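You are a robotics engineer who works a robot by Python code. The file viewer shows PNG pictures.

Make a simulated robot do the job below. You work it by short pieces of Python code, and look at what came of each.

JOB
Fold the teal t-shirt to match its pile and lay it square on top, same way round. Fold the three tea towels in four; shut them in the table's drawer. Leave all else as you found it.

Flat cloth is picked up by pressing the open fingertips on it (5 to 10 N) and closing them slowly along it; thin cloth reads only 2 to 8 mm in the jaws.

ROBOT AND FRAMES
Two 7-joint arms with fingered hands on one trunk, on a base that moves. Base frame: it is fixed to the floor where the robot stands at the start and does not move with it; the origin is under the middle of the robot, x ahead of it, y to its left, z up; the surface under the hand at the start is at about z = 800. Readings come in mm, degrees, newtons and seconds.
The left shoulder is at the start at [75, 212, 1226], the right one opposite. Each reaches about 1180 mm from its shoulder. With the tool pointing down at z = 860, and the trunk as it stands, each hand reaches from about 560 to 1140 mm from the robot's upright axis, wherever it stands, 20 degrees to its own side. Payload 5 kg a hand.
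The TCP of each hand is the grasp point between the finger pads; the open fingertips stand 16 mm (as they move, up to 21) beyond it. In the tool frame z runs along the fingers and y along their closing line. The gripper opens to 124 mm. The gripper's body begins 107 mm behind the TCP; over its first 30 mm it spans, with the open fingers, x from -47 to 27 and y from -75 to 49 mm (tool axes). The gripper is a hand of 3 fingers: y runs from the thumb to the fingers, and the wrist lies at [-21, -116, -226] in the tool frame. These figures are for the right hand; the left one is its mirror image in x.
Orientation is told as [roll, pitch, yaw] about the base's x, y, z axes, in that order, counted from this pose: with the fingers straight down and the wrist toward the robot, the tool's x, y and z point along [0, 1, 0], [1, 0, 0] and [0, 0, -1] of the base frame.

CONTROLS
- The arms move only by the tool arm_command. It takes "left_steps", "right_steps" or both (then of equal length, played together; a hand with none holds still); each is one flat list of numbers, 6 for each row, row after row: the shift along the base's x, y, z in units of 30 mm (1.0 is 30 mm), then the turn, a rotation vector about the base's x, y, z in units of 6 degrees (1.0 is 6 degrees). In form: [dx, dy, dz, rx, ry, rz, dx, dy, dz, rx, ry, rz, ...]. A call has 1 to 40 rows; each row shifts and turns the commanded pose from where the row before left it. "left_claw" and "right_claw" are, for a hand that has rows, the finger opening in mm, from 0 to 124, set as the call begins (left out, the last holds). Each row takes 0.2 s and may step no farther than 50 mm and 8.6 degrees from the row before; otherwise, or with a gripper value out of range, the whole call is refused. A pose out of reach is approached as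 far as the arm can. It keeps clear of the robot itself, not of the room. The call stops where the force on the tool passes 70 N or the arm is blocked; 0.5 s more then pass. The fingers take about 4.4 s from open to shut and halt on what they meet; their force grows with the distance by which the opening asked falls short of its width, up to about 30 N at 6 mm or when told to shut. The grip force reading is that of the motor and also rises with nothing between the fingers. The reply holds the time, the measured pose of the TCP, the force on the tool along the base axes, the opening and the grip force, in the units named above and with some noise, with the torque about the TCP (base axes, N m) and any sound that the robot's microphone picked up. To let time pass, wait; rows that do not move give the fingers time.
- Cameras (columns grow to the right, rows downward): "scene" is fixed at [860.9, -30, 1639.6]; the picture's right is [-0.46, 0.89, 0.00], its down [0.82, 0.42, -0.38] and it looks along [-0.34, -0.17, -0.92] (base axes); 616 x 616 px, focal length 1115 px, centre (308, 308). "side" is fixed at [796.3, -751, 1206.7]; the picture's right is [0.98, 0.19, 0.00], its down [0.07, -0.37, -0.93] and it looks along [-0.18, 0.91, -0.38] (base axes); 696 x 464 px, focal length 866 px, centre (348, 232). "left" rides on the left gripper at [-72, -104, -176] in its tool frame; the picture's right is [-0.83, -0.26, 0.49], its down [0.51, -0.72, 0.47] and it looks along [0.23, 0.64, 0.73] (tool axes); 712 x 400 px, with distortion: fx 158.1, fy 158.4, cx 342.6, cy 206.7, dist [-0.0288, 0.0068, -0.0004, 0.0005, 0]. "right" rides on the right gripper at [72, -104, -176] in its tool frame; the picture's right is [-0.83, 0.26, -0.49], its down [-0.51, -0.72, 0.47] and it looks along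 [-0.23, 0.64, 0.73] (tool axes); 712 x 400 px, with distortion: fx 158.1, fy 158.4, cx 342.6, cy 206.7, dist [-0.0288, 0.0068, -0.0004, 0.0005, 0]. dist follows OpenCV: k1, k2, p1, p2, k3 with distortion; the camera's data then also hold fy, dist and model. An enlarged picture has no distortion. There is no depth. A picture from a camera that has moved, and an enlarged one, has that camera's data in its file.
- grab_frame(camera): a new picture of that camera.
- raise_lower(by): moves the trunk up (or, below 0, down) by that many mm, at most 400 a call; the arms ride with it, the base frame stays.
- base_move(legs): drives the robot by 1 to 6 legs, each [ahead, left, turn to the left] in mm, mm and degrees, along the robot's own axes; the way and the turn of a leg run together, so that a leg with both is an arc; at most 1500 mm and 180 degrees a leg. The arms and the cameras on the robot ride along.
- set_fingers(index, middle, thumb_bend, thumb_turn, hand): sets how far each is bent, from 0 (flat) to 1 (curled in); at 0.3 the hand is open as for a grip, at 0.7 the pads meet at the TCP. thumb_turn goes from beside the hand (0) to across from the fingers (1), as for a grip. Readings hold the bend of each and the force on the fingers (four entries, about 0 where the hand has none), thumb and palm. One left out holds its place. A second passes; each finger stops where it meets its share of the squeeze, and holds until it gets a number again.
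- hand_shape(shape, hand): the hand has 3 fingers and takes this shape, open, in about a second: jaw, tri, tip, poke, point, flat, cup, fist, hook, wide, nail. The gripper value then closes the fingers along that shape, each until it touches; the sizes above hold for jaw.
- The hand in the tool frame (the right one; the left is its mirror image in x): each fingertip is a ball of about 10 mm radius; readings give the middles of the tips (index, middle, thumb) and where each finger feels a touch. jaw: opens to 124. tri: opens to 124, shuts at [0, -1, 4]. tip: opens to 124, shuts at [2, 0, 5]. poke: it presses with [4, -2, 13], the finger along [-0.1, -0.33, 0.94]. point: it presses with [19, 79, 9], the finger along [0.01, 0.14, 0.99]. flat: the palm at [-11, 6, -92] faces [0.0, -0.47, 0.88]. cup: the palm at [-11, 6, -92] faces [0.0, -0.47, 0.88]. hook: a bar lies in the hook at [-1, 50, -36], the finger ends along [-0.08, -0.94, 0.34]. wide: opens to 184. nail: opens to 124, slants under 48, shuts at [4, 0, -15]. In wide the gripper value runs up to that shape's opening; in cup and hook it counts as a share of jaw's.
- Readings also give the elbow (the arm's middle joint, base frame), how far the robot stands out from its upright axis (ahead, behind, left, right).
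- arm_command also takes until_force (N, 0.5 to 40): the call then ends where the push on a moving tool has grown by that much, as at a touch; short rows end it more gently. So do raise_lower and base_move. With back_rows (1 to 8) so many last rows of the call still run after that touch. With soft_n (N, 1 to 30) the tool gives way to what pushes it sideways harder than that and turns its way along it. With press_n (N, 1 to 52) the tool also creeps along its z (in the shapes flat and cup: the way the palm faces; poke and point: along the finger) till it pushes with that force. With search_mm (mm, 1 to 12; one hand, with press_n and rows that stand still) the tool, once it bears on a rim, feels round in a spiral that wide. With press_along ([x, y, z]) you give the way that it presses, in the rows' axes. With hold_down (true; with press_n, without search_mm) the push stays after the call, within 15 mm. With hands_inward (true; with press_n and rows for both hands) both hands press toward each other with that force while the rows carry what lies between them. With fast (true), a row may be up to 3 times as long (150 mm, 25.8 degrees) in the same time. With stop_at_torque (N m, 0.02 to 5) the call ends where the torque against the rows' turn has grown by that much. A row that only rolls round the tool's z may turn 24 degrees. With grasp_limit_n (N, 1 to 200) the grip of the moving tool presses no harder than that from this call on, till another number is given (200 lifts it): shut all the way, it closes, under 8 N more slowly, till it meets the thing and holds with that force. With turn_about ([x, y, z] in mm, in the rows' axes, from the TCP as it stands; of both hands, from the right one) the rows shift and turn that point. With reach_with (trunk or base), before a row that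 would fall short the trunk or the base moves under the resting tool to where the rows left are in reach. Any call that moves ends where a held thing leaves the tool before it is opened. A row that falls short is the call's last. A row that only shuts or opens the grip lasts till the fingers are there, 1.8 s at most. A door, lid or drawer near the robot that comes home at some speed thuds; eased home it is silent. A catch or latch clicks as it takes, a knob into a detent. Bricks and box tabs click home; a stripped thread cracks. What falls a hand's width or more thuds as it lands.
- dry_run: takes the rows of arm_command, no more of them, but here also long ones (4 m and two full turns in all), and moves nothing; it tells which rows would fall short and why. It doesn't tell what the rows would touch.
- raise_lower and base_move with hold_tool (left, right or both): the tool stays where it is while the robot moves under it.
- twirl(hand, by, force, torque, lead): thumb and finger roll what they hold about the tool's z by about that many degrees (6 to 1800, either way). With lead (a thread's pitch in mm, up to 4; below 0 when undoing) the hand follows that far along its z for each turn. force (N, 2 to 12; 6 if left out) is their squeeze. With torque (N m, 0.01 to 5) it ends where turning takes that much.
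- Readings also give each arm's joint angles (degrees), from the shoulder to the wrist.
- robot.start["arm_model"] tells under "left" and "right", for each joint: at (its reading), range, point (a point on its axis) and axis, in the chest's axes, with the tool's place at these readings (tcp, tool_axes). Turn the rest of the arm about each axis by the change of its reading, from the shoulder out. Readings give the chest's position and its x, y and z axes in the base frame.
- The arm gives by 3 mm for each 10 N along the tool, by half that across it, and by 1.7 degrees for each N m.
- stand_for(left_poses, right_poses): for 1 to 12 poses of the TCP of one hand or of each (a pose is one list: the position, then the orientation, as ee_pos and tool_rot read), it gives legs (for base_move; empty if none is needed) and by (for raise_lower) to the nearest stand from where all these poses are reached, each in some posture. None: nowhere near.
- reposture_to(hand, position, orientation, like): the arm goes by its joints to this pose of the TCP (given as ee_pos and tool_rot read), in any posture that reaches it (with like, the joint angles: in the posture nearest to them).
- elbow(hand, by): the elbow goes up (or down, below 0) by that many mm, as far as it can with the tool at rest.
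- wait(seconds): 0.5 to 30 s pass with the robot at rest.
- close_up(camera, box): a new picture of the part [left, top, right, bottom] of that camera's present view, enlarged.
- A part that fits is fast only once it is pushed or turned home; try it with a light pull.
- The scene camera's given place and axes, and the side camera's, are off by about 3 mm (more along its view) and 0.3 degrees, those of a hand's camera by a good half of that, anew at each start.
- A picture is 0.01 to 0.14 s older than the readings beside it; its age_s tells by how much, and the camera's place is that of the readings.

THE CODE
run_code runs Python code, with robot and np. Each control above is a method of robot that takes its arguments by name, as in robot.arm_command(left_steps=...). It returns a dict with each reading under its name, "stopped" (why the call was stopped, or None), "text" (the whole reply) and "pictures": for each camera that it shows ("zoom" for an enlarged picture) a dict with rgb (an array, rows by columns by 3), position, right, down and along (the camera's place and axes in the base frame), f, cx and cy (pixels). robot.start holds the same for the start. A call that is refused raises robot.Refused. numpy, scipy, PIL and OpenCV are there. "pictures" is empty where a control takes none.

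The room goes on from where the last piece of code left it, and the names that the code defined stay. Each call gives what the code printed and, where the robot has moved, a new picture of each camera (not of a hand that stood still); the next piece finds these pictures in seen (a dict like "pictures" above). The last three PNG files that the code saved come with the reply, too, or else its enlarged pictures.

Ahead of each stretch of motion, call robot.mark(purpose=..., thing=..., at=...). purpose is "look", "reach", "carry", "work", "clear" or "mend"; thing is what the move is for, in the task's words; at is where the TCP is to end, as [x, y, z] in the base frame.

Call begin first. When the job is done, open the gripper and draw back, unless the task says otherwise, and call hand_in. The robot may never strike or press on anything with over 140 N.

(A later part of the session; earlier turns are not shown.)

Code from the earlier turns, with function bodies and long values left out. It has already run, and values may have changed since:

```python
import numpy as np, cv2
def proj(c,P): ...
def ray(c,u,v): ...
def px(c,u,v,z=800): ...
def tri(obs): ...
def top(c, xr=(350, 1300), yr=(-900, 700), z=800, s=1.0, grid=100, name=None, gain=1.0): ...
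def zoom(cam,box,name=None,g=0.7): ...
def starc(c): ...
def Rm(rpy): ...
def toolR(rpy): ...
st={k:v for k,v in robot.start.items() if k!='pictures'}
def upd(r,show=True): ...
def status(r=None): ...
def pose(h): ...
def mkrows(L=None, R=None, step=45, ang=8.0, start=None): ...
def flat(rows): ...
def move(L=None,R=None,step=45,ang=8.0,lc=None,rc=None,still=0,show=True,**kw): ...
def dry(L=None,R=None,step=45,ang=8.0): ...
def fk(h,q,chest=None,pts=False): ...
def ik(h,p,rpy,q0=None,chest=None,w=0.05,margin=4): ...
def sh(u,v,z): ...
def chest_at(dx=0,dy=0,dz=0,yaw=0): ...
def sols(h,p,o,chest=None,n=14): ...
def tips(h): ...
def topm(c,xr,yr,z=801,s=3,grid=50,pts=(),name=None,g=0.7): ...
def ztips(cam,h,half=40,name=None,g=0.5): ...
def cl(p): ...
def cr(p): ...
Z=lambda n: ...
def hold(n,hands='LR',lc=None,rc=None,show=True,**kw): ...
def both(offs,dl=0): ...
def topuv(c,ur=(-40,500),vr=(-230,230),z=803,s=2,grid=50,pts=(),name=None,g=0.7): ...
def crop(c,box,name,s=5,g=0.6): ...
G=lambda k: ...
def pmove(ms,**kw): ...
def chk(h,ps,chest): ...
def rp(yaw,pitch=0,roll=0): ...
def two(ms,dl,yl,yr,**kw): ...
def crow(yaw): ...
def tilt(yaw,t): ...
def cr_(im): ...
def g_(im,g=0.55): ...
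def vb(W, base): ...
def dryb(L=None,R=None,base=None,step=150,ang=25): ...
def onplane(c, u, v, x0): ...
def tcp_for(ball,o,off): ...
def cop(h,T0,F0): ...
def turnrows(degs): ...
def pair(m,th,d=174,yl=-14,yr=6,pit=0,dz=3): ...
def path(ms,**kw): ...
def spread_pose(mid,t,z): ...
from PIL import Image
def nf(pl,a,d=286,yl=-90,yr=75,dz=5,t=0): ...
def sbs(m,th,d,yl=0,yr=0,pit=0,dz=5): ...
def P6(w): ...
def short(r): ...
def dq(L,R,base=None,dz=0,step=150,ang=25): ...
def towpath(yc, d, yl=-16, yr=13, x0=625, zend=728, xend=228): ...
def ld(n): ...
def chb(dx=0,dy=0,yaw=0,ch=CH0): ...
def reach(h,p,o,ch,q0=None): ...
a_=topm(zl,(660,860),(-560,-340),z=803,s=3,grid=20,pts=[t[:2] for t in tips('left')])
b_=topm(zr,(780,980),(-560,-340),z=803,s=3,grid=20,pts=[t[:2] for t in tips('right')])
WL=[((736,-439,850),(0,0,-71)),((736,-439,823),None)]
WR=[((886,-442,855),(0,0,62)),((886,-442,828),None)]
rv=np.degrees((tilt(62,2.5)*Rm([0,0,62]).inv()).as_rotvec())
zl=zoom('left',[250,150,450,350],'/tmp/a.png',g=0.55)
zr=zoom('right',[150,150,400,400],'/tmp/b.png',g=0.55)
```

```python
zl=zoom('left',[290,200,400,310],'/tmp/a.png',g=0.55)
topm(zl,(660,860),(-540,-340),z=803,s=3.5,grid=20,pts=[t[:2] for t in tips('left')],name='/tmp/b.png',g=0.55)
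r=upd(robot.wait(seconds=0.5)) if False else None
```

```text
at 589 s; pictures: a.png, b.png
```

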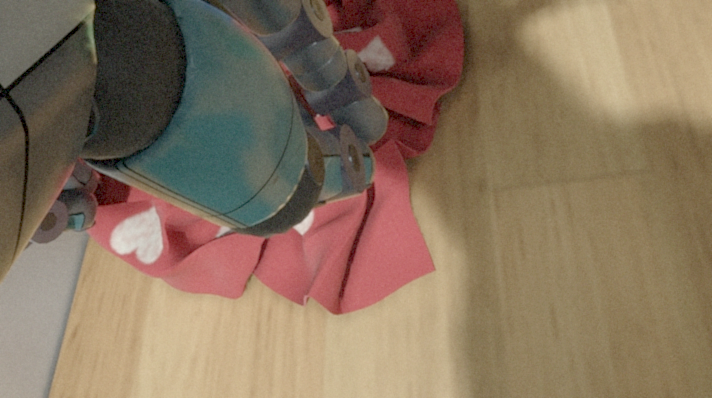

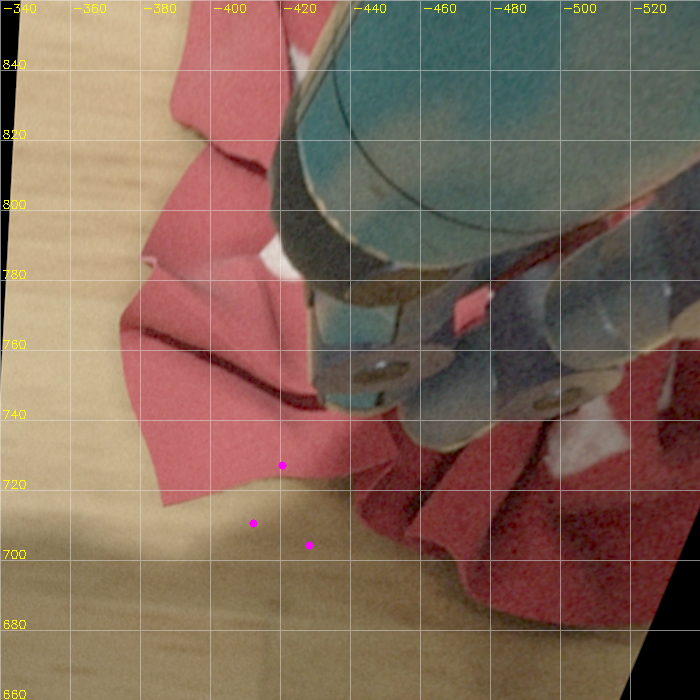

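```python
robot.mark(purpose='mend',thing='red tea towel',at=[706,-385,815])
o=tilt(-70,-16); off=[0,-33,4]
B=np.array([731,-398,811.])
move([(tcp_for(B+[0,0,50],o,off),o),(tcp_for(B+[0,0,4],o,off),o)],None,step=[7,14],lc=45,show=False)
r=hold(4,'L',press_n=5,press_along=[0,0,-1])
d=np.array([-34,44,0])/7
r=upd(robot.arm_command(left_steps=flat([list(np.r_[d/30,0,0,0])]*7),press_n=5,press_along=[0,0,-1]))
print(tips('left').round(0))
zl=zoom('left',[290,180,410,300],'/tmp/a.png',g=0.55)
topm(zl,(640,840),(-500,-300),z=803,s=3.5,grid=20,pts=[t[:2] for t in tips('left')],name='/tmp/b.png',g=0.55)
```

```text
>> ["left joints allow a turn about the tool's z of: [140.0, -90.0]"]
t 592.5 stopped: None
  L [741.8, -426.7, 823.1] [-0.2, -15.9, -69.9] F [-0.4, -0.3, 1.7] open 45.1 grip 0.0 ff [0.1, 0.1, 0.0, 0.0, 0.1, 0.0] q [66, 19, -38, 92, 59, -62, -24]
  R [877.7, -425.5, 890.2] [0.1, 0.2, 62.1] F [-0.4, -0.4, 0.4] open 0.0 grip 29.5 ff [0.0, 0.1, 0.0, 0.1, 0.1, 0.0] q [86, 12, -30, 61, 61, -84, -46]
t 594.4 stopped: None
  L [708.2, -382.7, 823.2] [-0.1, -15.9, -69.9] F [0.6, -1.6, 5.1] open 46.4 grip 0.1 ff [0.0, 0.0, 0.0, 0.0, 3.2, 0.0] q [62, 24, -36, 100, 60, -63, -23]
  R [877.3, -425.4, 890.5] [0.1, 0.2, 62.1] F [-0.5, -0.3, 0.3] open 0.0 grip 29.8 ff [0.0, 0.0, 0.1, 0.0, 0.0, 0.0] q [86, 12, -30, 61, 61, -84, -46]
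[[ 711. -416.  827.]
 [ 735. -407.  828.]
 [ 698. -352.  811.]]
at 595 s; pictures: scene, left, side, a.png, b.png
```

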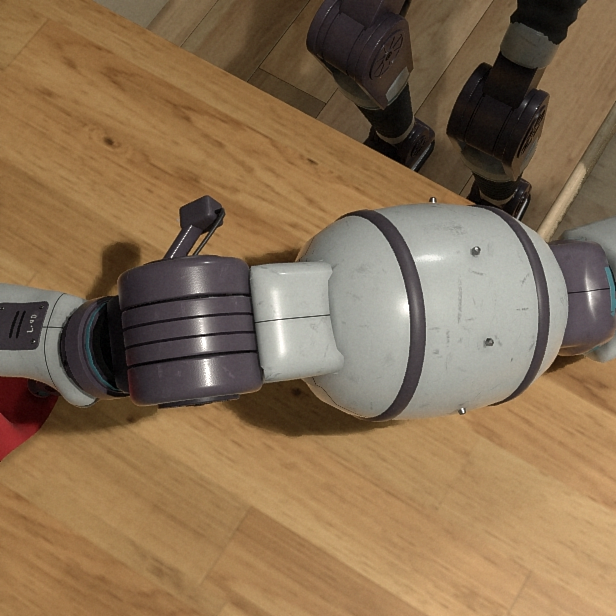

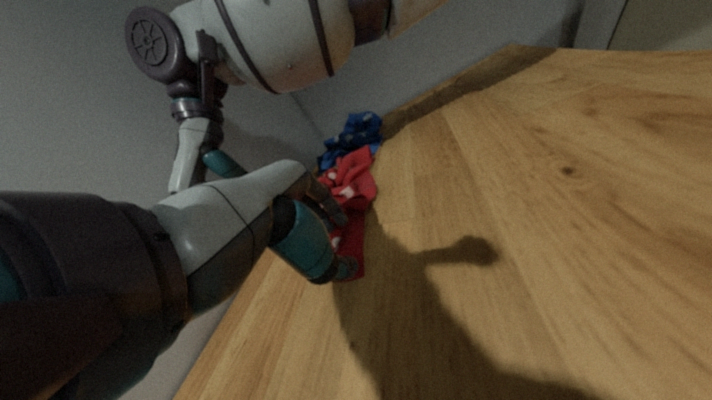

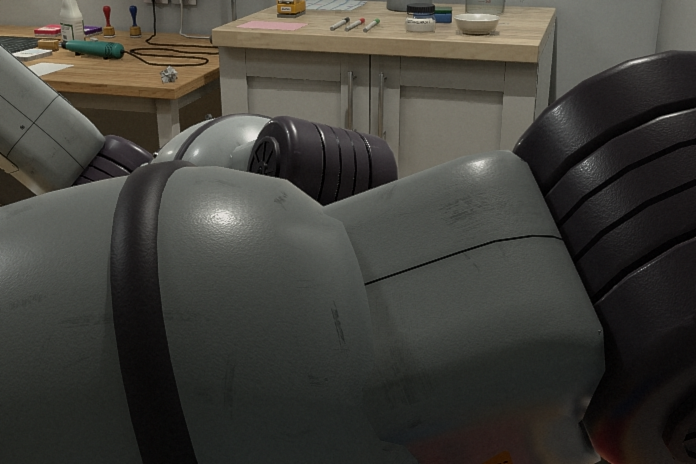

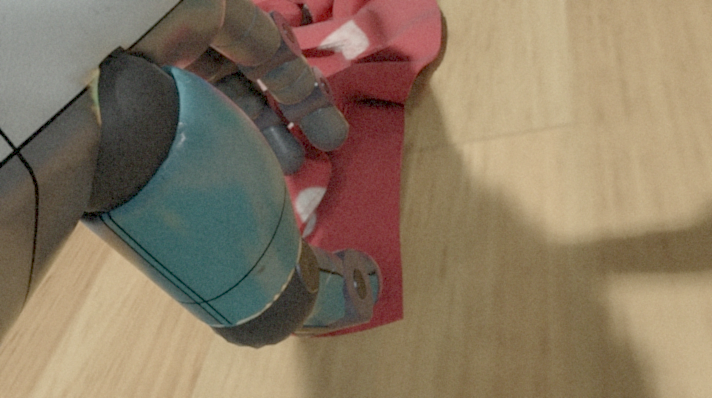

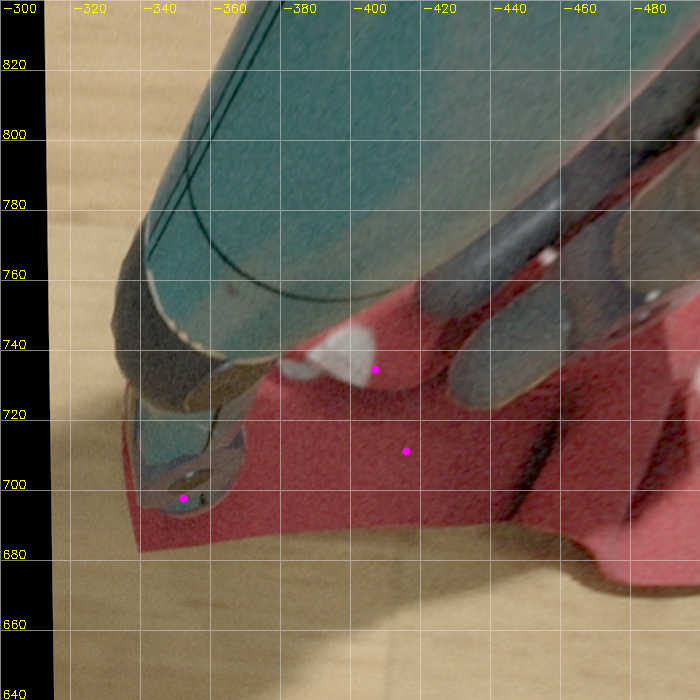

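```python
o=tilt(-81,0)
move([(tcp_for([698,-352,811.5],o,off),o)],None,ang=6,show=False)
r=hold(3,'L',press_n=7)
r=hold(9,'L',lc=0,press_n=7)
move([((690,-385,886),(0,0,-84))],None,step=20)
zl=zoom('left',[250,150,450,350],'/tmp/a.png',g=0.55); zr=zoom('right',[50,100,400,400],'/tmp/b.png',g=0.55)
```

```text
>> ["left joints allow a turn about the tool's z of: [100.0, -110.0]"]
t 597.0 stopped: None
  L [701.9, -384.7, 813.5] [-0.1, 0.1, -81.1] F [0.4, -1.6, 5.8] open 34.6 grip 2.2 ff [0.0, 0.0, 0.0, 0.0, 0.0, 0.0] q [71, 22, -44, 93, 62, -77, -28]
  R [877.1, -425.6, 890.7] [0.1, 0.2, 62.1] F [-0.3, -0.4, 0.4] open 0.0 grip 29.8 ff [0.1, 0.0, 0.1, 0.1, 0.0, 0.1] q [86, 12, -30, 61, 61, -84, -46]
t 599.6 stopped: None
  L [701.6, -383.7, 811.9] [-0.2, 0.2, -81.1] F [-1.1, 0.5, 4.6] open 1.9 grip 30.0 ff [0.0, 0.0, 0.1, 0.0, 0.0, 0.1] q [71, 22, -44, 93, 62, -78, -28]
  R [876.9, -425.3, 891.1] [0.1, 0.2, 62.1] F [-0.4, -0.5, 0.4] open 0.0 grip 29.5 ff [0.1, 0.1, 0.1, 0.1, 0.0, 0.1] q [86, 12, -30, 61, 61, -84, -46]
t 600.4 stopped: stopped in row 2 (left hand): the held thing left the tool; the commanded pose is now the measured one
  L [699.5, -384.0, 829.0] [-0.1, 0.3, -81.5] F [-0.5, 0.0, 0.1] open 0.0 grip 30.9 ff [0.1, 0.0, 0.1, 0.1, 0.0, 0.0] q [72, 22, -43, 94, 63, -79, -27]
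  R [877.3, -425.5, 890.6] [0.1, 0.2, 62.1] F [-0.4, -0.5, 0.4] open 0.0 grip 30.1 ff [0.0, 0.0, 0.0, 0.0, 0.0, 0.0] q [86, 12, -30, 61, 61, -84, -46]
  >> ["left joints allow a turn about the tool's z of: [120.0, -100.0]", 'stopped in row 2 (left hand): the held thing left the tool; the commanded pose is now the measured one']
at 601 s; pictures: scene, left, side, a.png, b.png
```

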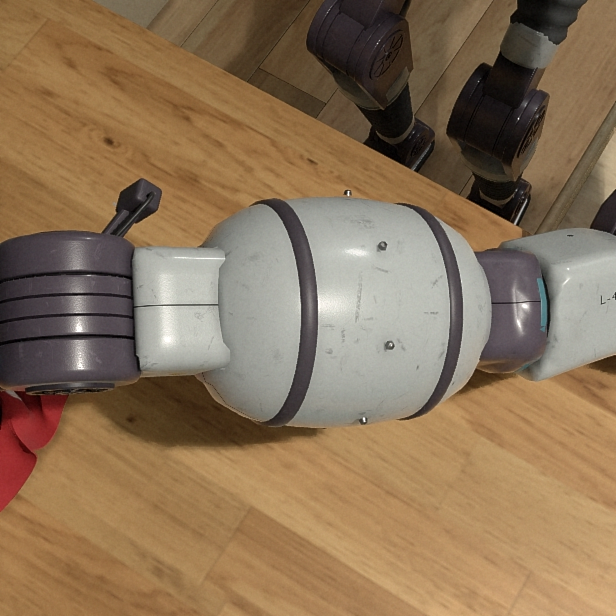

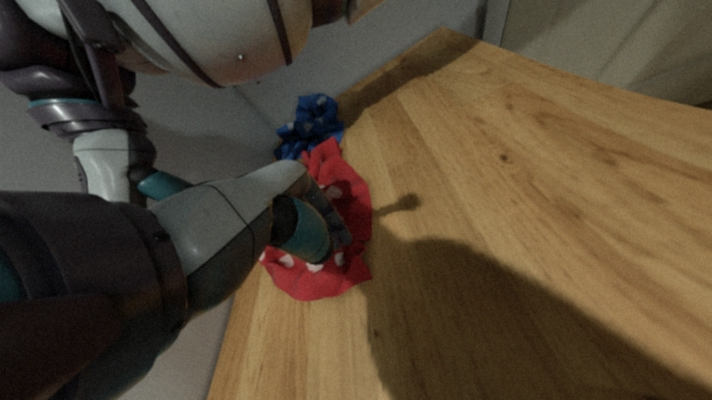

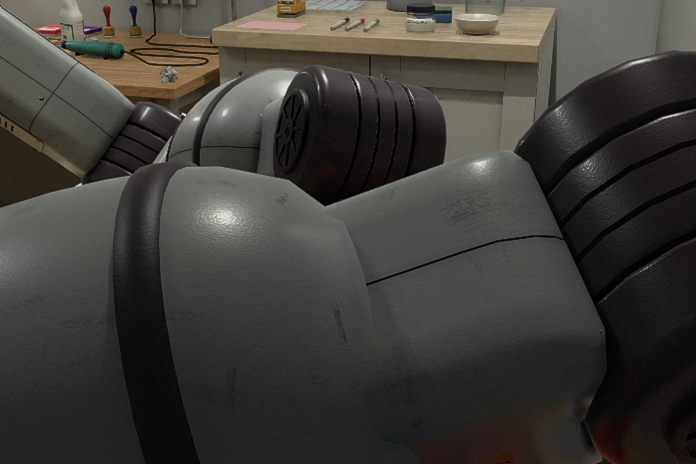

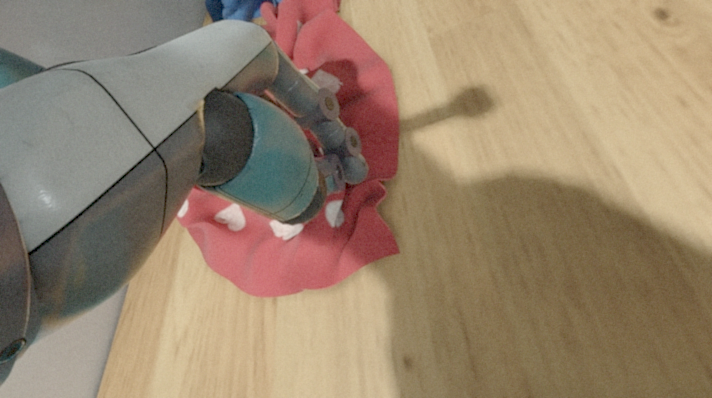

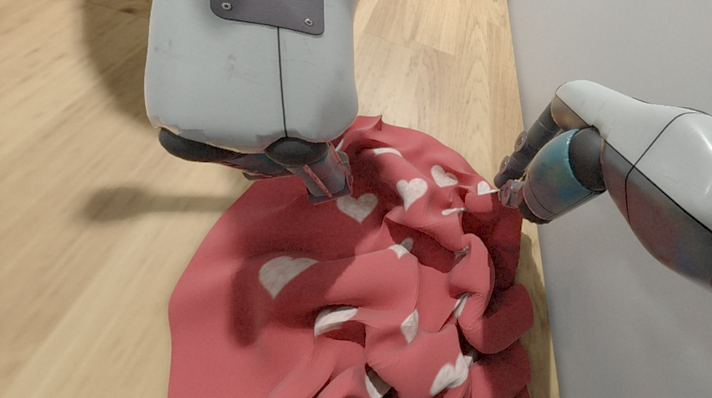

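```python
print(r['text'])
zl=zoom('left',[300,200,400,310],'/tmp/a.png',g=0.55)
topm(zl,(640,840),(-500,-300),z=803,s=3.5,grid=20,pts=[t[:2] for t in tips('left')],name='/tmp/b.png',g=0.55)
zoom('scene',[0,360,150,510],'/tmp/c.png',g=0.55)
```

```text
time: 599.6
left_ee_pos: [701.6, -383.7, 811.9]
left_tool_rot: [-0.2, 0.2, -81.1]
left_contact_force: [-1.1, 0.5, 4.6]
left_mean force: [-0.33, 0.19, 6.23]
left_torque: [0.06, 0.0, -0.01]
left_opening: 1.9
left_finger_force: 30.0
left_shape: jaw
left_bend: [0.72, 0.72, 0.72, 1.0]
left_finger forces: [0.0, 0.0, 0.1, 0.0, 0.0, 0.1]
left_fingertips: [[-9.3, 4.2, 2.2], [15.8, 4.8, 2.5], [2.8, 1.7, -2.0]]
left_joint angles: [71.4, 21.5, -43.6, 92.8, 62.4, -77.5, -27.6]
left_elbow: [427.0, 51.9, 910.2]
right_ee_pos: [876.9, -425.3, 891.1]
right_tool_rot: [0.1, 0.2, 62.1]
right_contact_force: [-0.4, -0.5, 0.4]
right_mean force: [-0.38, -0.46, 0.37]
right_torque: [0.05, -0.04, -0.02]
right_opening: 0.0
right_finger_force: 29.5
right_shape: jaw
right_bend: [0.71, 0.72, 0.69, 1.0]
right_finger forces: [0.1, 0.1, 0.1, 0.1, 0.0, 0.1]
right_fingertips: [[10.4, 0.2, 4.0], [-17.3, 2.8, 4.5], [-1.2, -10.6, 1.8]]
right_joint angles: [85.8, 12.0, -30.0, 61.0, 60.7, -84.5, -46.0]
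right_elbow: [423.1, -611.1, 997.0]
left joints allow a turn about the tool's z of: [100.0, -110.0]
trunk travel left (down, up): [-419.0, 145.0]
robot x, y, heading: [-24.0, -254.7, -7.6]
stands out: [960.0, 260.0, 460.0, 380.0]
chest position: [33.6, -261.9, 1233.6]
chest axes: [[0.8724, -0.1184, -0.4742], [0.1345, 0.9909, 0.0], [0.4699, -0.0638, 0.8804]]
at 601 s; pictures: a.png, b.png, c.png
```

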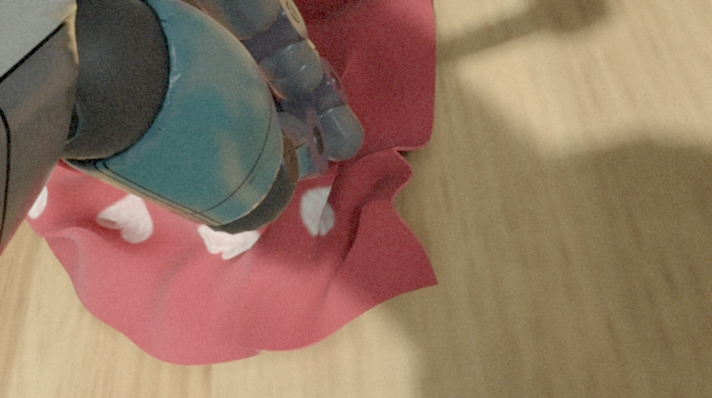

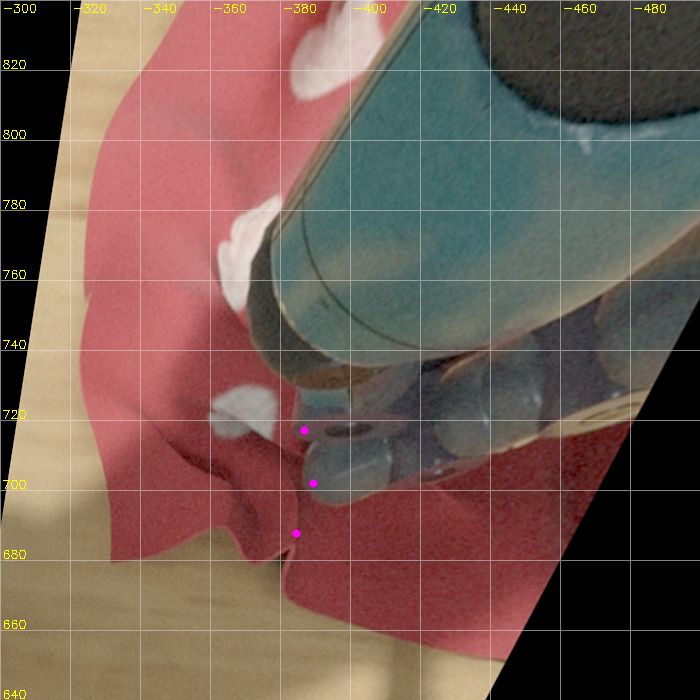

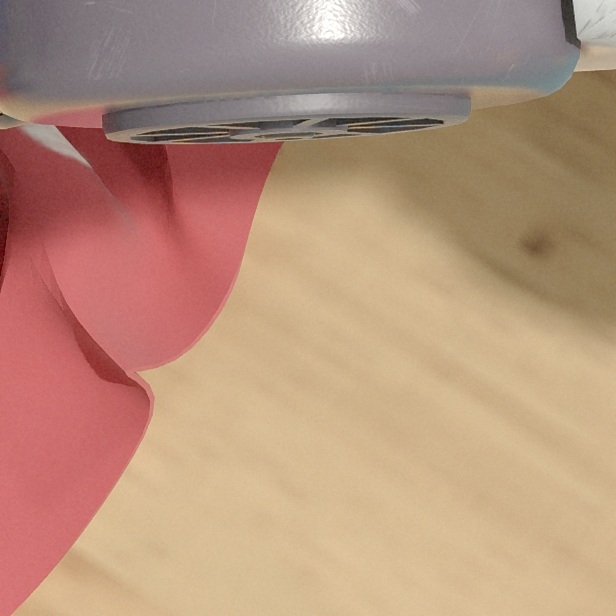

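```python
def zero(h): return np.array(st[h+'_torque'],float),np.array(st[h+'_contact_force'],float)
def share(h,Z0):
    cy,cx,F=cop(h,*Z0); ft=np.array(st[h+'_fingertips']); yf=ft[:2,1].mean(); yt=ft[2,1]
    return round(float((yf-cy)/(yf-yt)),2),F      # thumb's share of the load
def tiltrow(h,dt):
    ax=toolR(pose(h)[1])[:,0]; o=Rm(pose(h)[1]); rv=np.degrees(((o*Rm([0,dt,0]))*o.inv()).as_rotvec()); return list(np.r_[0,0,0,rv/6])
o=tilt(-94,-1.5)
move([((694,-377,845),o),((694,-377,821),None)],None,step=[3,12],lc=48,show=False)
ZL=zero('left')
r=hold(5,'L',press_n=6); print(share('left',ZL),st['left_fingertips'],st['left_bend'])
zl=zoom('left',[300,190,410,300],'/tmp/a.png',g=0.55)
```

```text
>> ["left joints allow a turn about the tool's z of: [110.0, -130.0]"]
t 604.2 stopped: None
  L [694.3, -376.9, 814.9] [0.2, -1.4, -94.0] F [-0.7, 0.6, 6.6] open 48.6 grip 0.0 ff [0.0, 0.0, 0.0, 0.0, 0.0, 0.0] q [72, 22, -43, 90, 71, -80, -42]
  R [877.0, -425.4, 890.6] [0.1, 0.2, 62.1] F [-0.3, -0.6, 0.5] open 0.0 grip 30.0 ff [0.0, 0.0, 0.0, 0.1, 0.0, 0.0] q [86, 12, -30, 61, 61, -84, -46]
(0.96, array([-0.5,  0.5,  6. ])) [[-8.8, 32.5, 4.4], [14.9, 33.3, 5.2], [0.1, -34.7, 2.4]] [0.55, 0.55, 0.54, 1.0]
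at 604 s; pictures: scene, left, side, a.png
```

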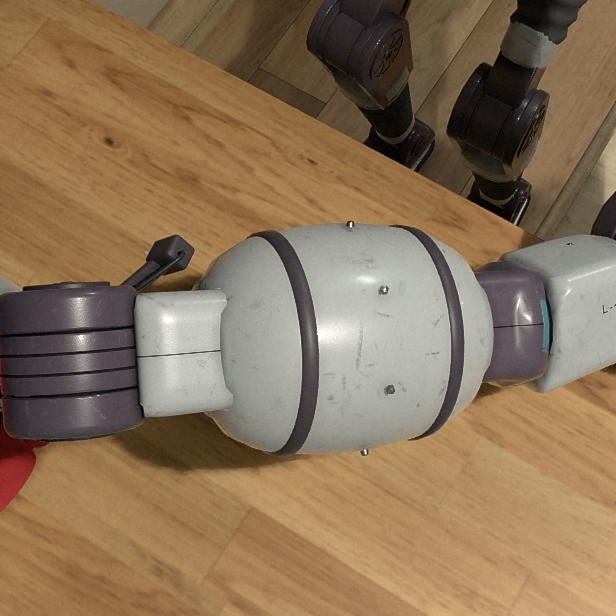

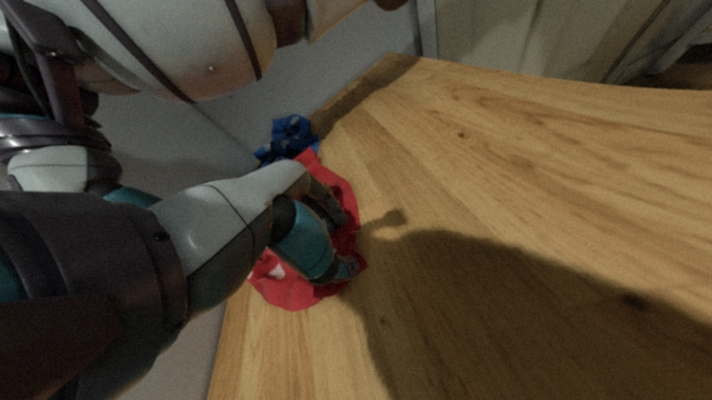

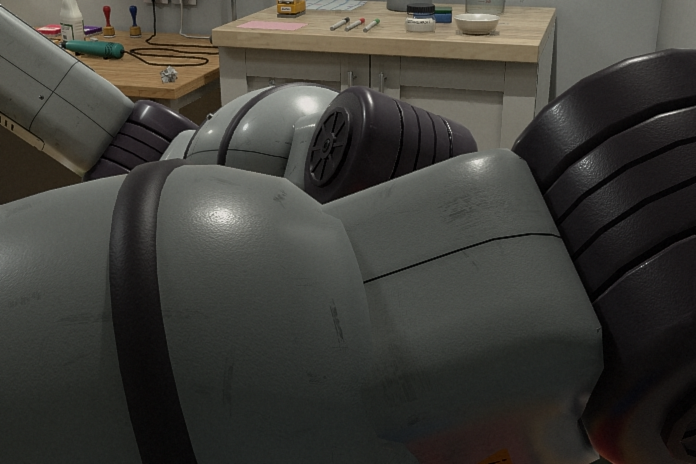

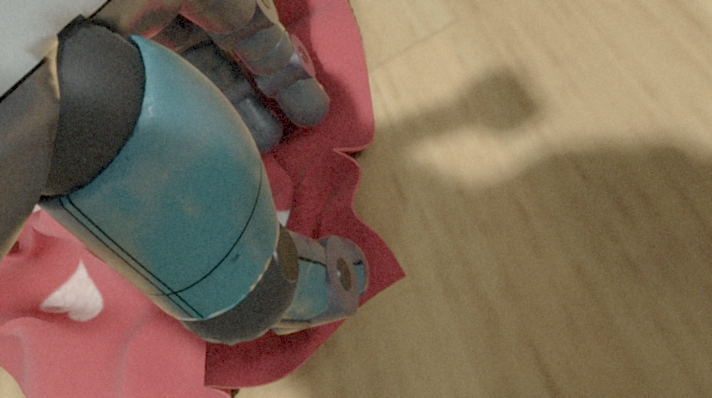

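```python
def balance(hs,ZZ,press=6,lo=0.25,hi=0.72,n=3):
    for i in range(n):
        sh={h:share(h,ZZ[h])[0] for h in hs}; print('thumb share',sh)
        if all(lo<=s<=hi for s in sh.values()): return True
        a={h+'_steps':flat([tiltrow(h,0 if lo<=sh[h]<=hi else (0.9 if sh[h]>hi else -0.9))]+[[0]*6]*2) for h in hs}
        upd(robot.arm_command(**a,press_n=press),False)
    sh={h:share(h,ZZ[h])[0] for h in hs}; print('thumb share',sh); return all(lo<=s<=hi for s in sh.values())
ok=balance(['left'],{'left':ZL}); status()
if ok:
    r=hold(10,'L',lc=0,press_n=6); print(st['left_fingertips'])
    zl=zoom('left',[300,190,410,300],'/tmp/a.png',g=0.55)
```

```text
thumb share {'left': 0.96}
thumb share {'left': 0.98}
thumb share {'left': 0.58}
t 605.9 stopped: None
  L [693.8, -377.5, 814.2] [-0.1, 0.5, -93.9] F [-0.4, -0.3, 5.9] open 47.0 grip 0.0 ff [0.1, 0.0, 0.0, 0.1, 0.0, 0.0] q [73, 22, -44, 90, 70, -81, -40]
  R [877.2, -425.5, 890.6] [0.1, 0.2, 62.1] F [-0.2, -0.4, 0.5] open 0.0 grip 29.6 ff [0.2, 0.0, 0.0, 0.1, 0.0, 0.0] q [86, 12, -30, 61, 61, -84, -46]
t 610.3 stopped: None
  L [694.4, -376.7, 814.9] [-0.1, 0.2, -93.8] F [1.0, 0.8, 5.9] open 0.0 grip 30.1 ff [0.0, 0.0, 0.0, 0.0, 0.0, 0.0] q [73, 22, -44, 90, 70, -81, -40]
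  R [877.2, -425.3, 890.6] [0.1, 0.2, 62.1] F [-0.5, -0.5, 0.3] open 0.0 grip 29.6 ff [0.0, 0.0, 0.0, 0.1, 0.1, 0.0] q [86, 12, -30, 61, 61, -84, -46]
[[-7.3, 7.7, 6.0], [14.7, -1.3, 2.3], [-0.1, -9.9, 3.6]]
at 610 s; pictures: scene, left, side, a.png
```

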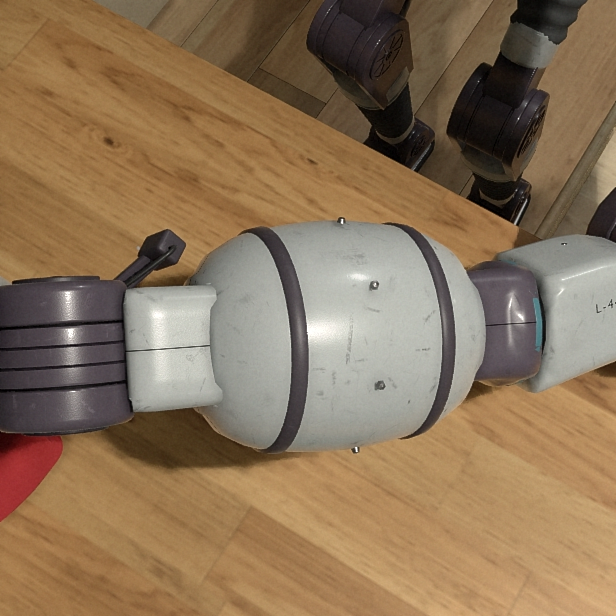

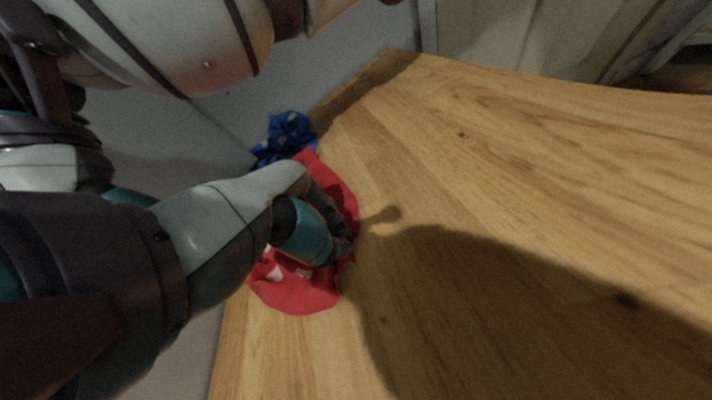

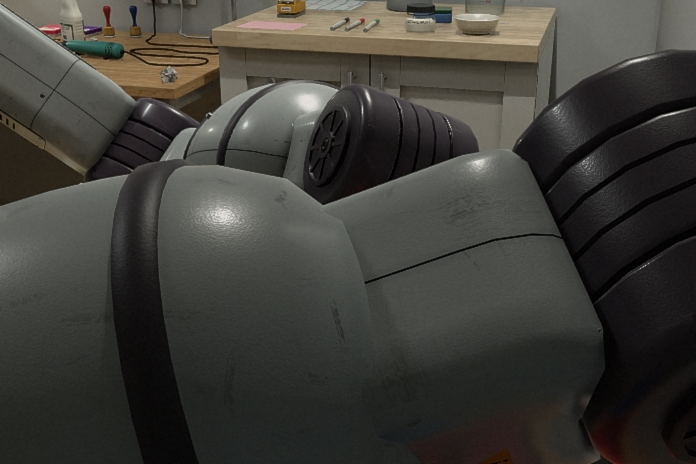

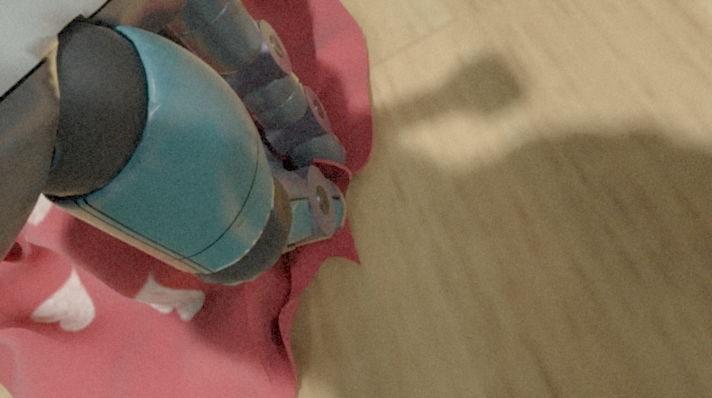

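```python
robot.mark(purpose='work',thing='red tea towel',at=[600,-380,1020])
WL=[((690,-376,850),(0,0,-92)),((650,-372,920),(0,0,-90)),((600,-385,1030),tilt(-90,-8))]
WR=[((876,-424,900),None),((868,-412,935),(0,0,66)),((850,-405,1035),tilt(70,-8))]
print(dq(WL,WR))
move(WL,WR,step=[14,28,36])
zl=zoom('left',[170,150,480,400],'/tmp/a.png',g=0.55); zr=zoom('right',[0,60,420,400],'/tmp/b.png',g=0.55)
```

```text
['every row is in reach']
t 613.5 stopped: None
  L [599.2, -385.3, 1027.0] [-0.1, -8.0, -90.1] F [-0.1, -0.1, 0.5] open 0.0 grip 30.1 ff [0.1, 0.1, 0.1, 0.0, 0.1, 0.0] q [78, 23, -36, 112, 76, -89, -17]
  R [849.7, -406.0, 1034.7] [0.1, -8.0, 69.8] F [-0.2, -0.5, 0.6] open 0.0 grip 30.3 ff [0.0, 0.1, 0.1, 0.0, 0.0, 0.2] q [90, 12, -24, 69, 69, -93, -45]
  >> ["left joints allow a turn about the tool's z of: [170.0, -210.0]", "right joints allow a turn about the tool's z of: [80.0, -60.0]"]
at 614 s; pictures: scene, right, left, side, a.png, b.png
```

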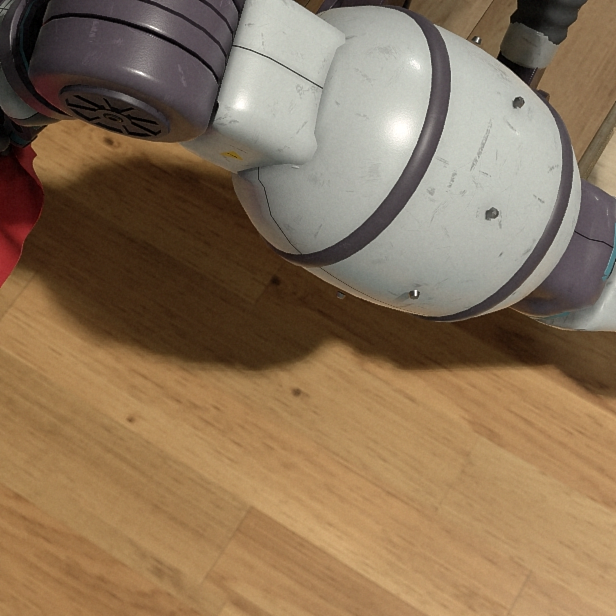

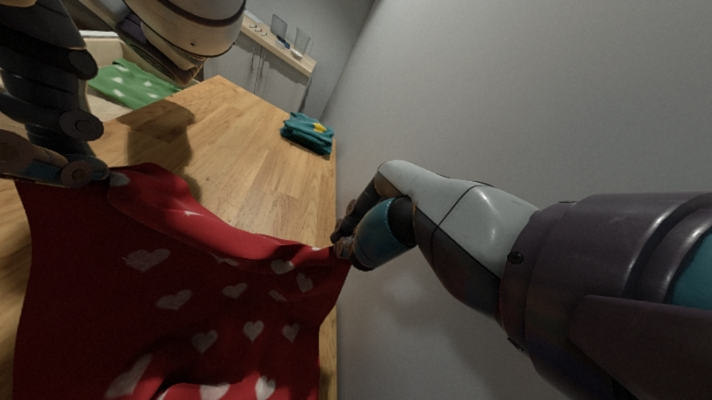

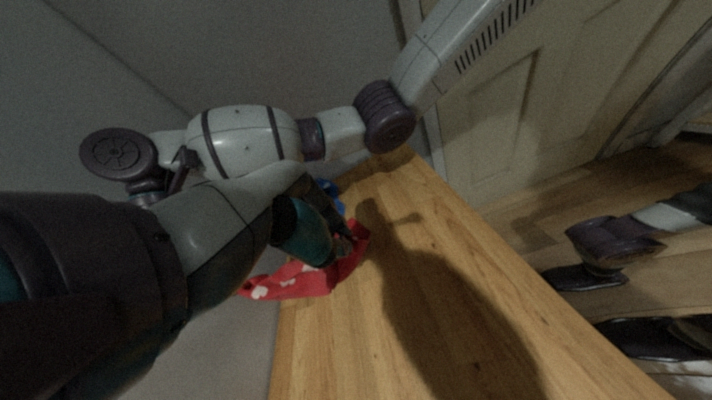

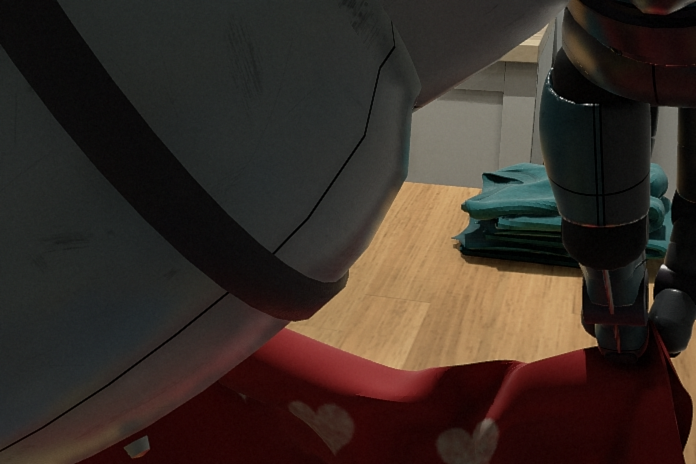

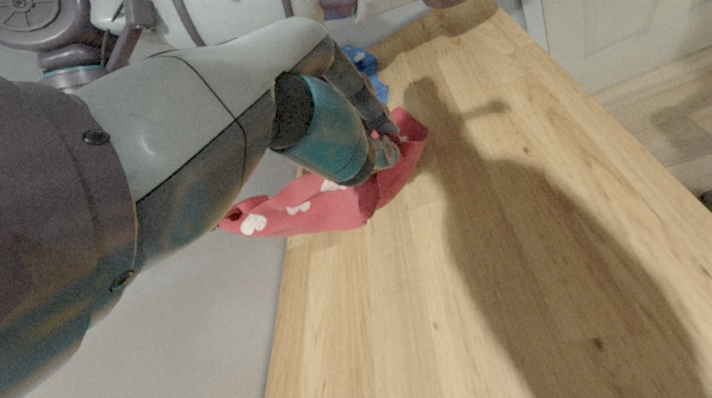

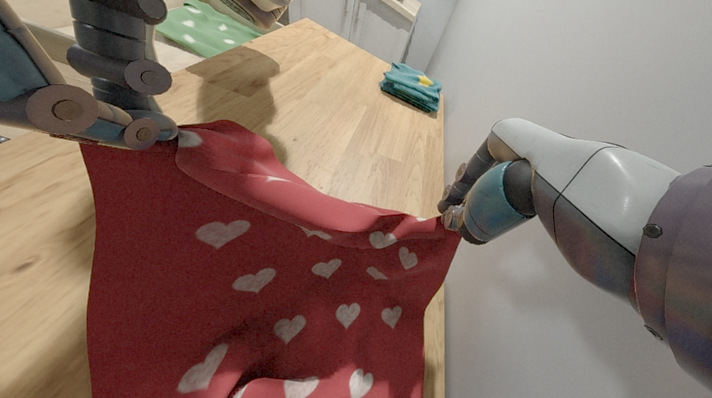

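```python
a=-6; pe=np.array([np.sin(np.radians(-a)),np.cos(np.radians(a)),0]); E=np.array([530,-55,0.])
N=lambda s,z,t=0,d=284: nf(E+s*pe+[0,0,z],a,d=d,yl=-86,yr=76,t=t)
pts=[nf((535,-470,1160),-5,d=275,yl=-86,yr=75,t=-18),N(-490,1268,-28)]
lay=[N(-440,1230,-24),N(-380,1180,-20),N(-250,1060,-10),N(-120,940,0),N(-35,868,0),N(0,850,0)]
print(dq([p[0] for p in pts+lay],[p[1] for p in pts+lay]))
```

```text
['every row is in reach']
at 614 s; pictures: scene, side
```

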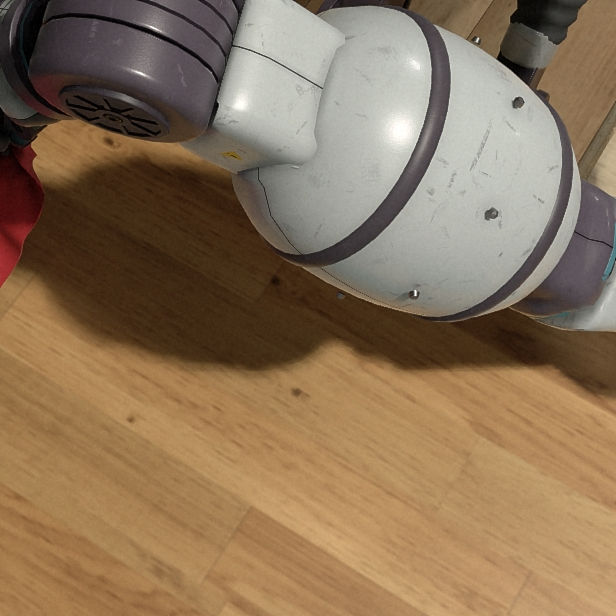

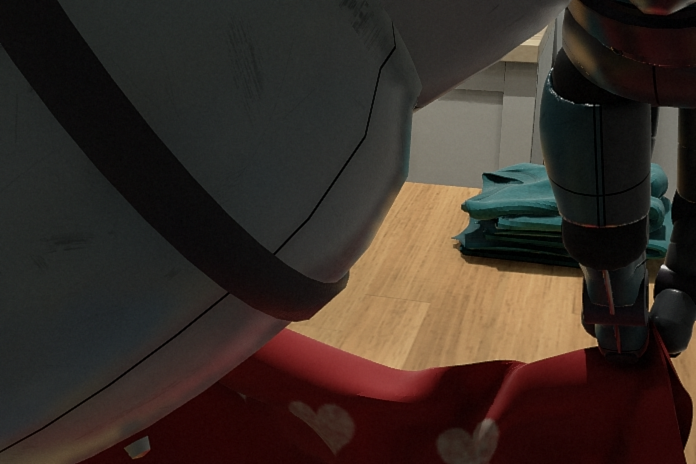

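```python
chk('right',[p[1] for p in pts+lay[:2]],chest_at())
```

```text
right [809.0, -494.0, 1165.0] [93, 18, -15, 74, 79, -99, -42] err 0.0 elbow [428.0, -674.0, 1060.0]
  right [761.0, -572.0, 1273.0] [96, 23, -6, 75, 89, -103, -39] err 0.0 elbow [417.0, -713.0, 1091.0]
  right [766.0, -522.0, 1235.0] [94, 21, -9, 79, 85, -101, -37] err 0.0 elbow [420.0, -695.0, 1068.0]
  right [773.0, -463.0, 1185.0] [90, 18, -13, 83, 81, -99, -35] err 0.0 elbow [421.0, -671.0, 1040.0]
at 614 s; pictures: none, as the robot has not moved
```

```python
robot.mark(purpose='work',thing='red tea towel',at=[479,-542,1268])
move([p[0] for p in pts],[p[1] for p in pts],step=[38,34])
zl=zoom('left',[170,150,520,400],'/tmp/a.png',g=0.55); zr=zoom('right',[0,30,420,400],'/tmp/b.png',g=0.55)
```

```text
t 616.7 stopped: None
  L [480.6, -541.3, 1267.5] [0.5, -27.8, -92.3] F [0.0, -0.1, 0.2] open 0.0 grip 30.1 ff [0.0, 0.0, 0.0, 0.0, 0.0, 0.0] q [98, 12, -41, 117, 79, -74, 7]
  R [762.0, -571.2, 1273.1] [-0.1, -27.9, 70.4] F [-0.6, -0.6, 0.1] open 0.0 grip 29.8 ff [0.0, 0.0, 0.0, 0.0, 0.1, 0.0] q [97, 25, -9, 75, 92, -101, -39]
  >> ["left joints allow a turn about the tool's z of: [180.0, -180.0]", "right joints allow a turn about the tool's z of: [240.0, -60.0]"]
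at 617 s; pictures: scene, right, left, side, a.png, b.png
```

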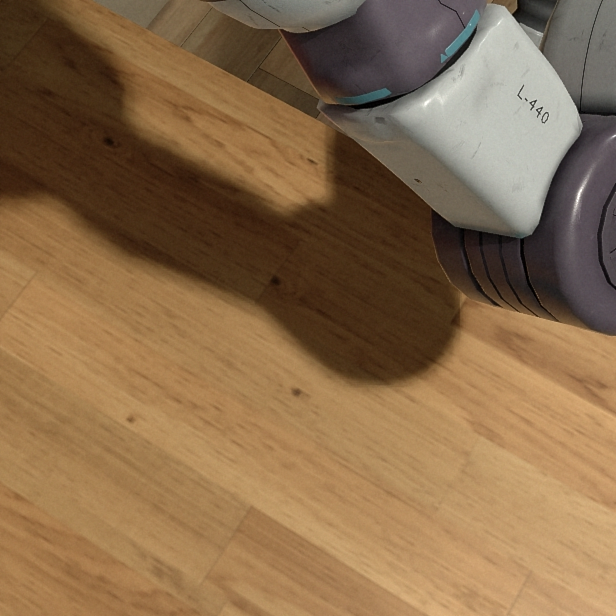

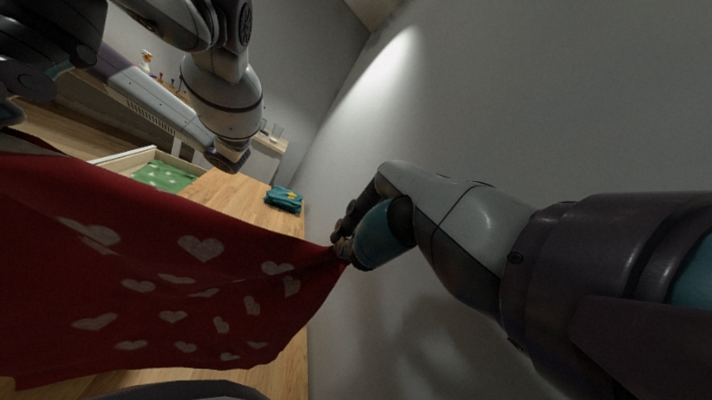

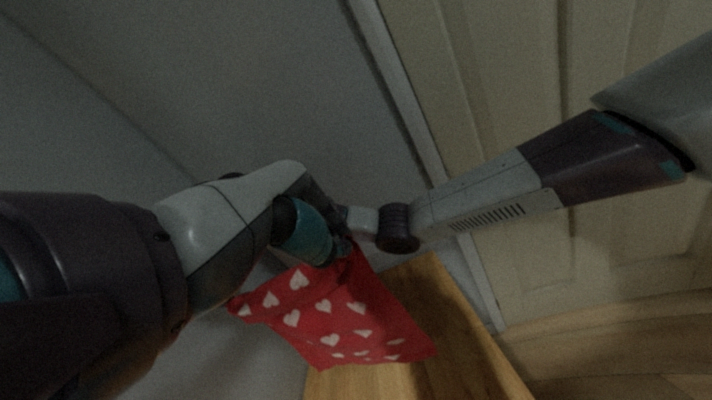

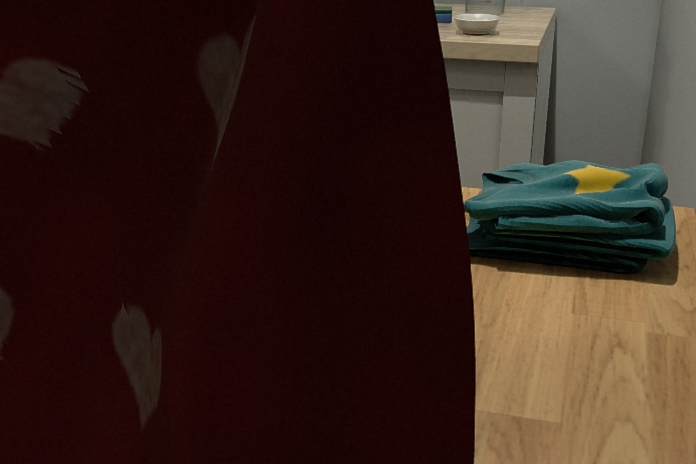

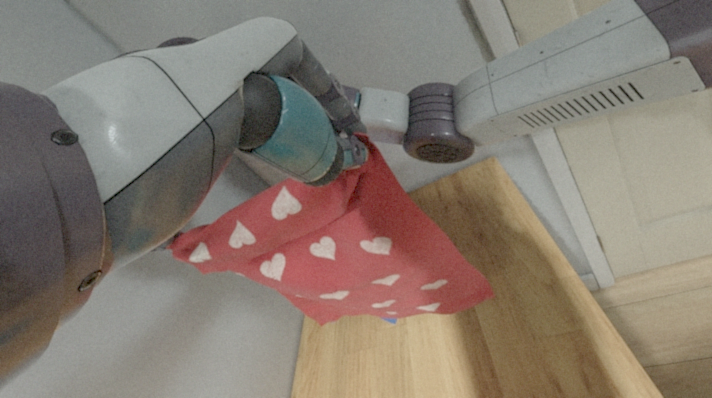

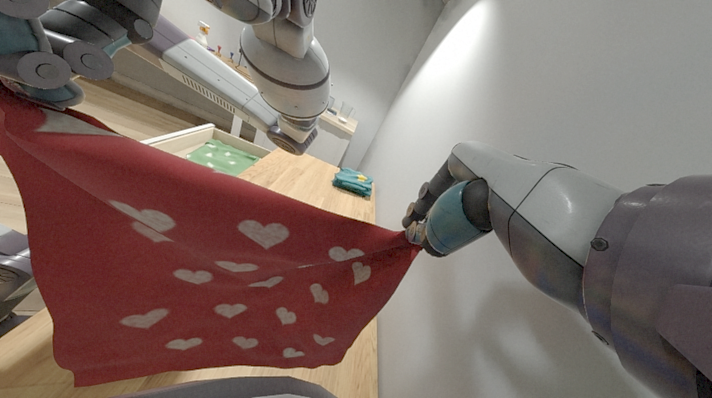

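```python
lay=[N(-440,1228,-24),N(-380,1180,-20),N(-250,1062,-10),N(-120,945,0),N(-20,870,0)]
robot.mark(purpose='work',thing='red tea towel',at=list(map(float,lay[-1][0][0].round())))
move([p[0] for p in lay],[p[1] for p in lay],step=[30,32,36,36,30])
sc=G('scene'); topm(sc,(420,900),(-560,40),z=803,s=1.6,grid=50,name='/tmp/a.png')
zl=zoom('left',[170,130,480,400],'/tmp/b.png',g=0.55)
```

```text
t 622.0 stopped: None
  L [526.6, -75.5, 870.7] [-0.2, 0.0, -91.9] F [0.1, 0.0, 0.4] open 0.0 grip 30.1 ff [0.0, 0.0, 0.0, 0.1, 0.0, 0.0] q [52, 66, -30, 124, 94, -71, -44]
  R [809.8, -105.5, 875.1] [-0.2, -0.1, 69.8] F [-0.8, -0.7, 0.4] open 0.0 grip 30.3 ff [0.0, 0.0, 0.0, 0.0, 0.0, 0.1] q [89, -1, -54, 65, 63, -72, -28]
  >> ["left joints allow a turn about the tool's z of: [160.0, -90.0]", "right joints allow a turn about the tool's z of: [140.0, -50.0]"]
at 623 s; pictures: scene, right, left, side, a.png, b.png
```

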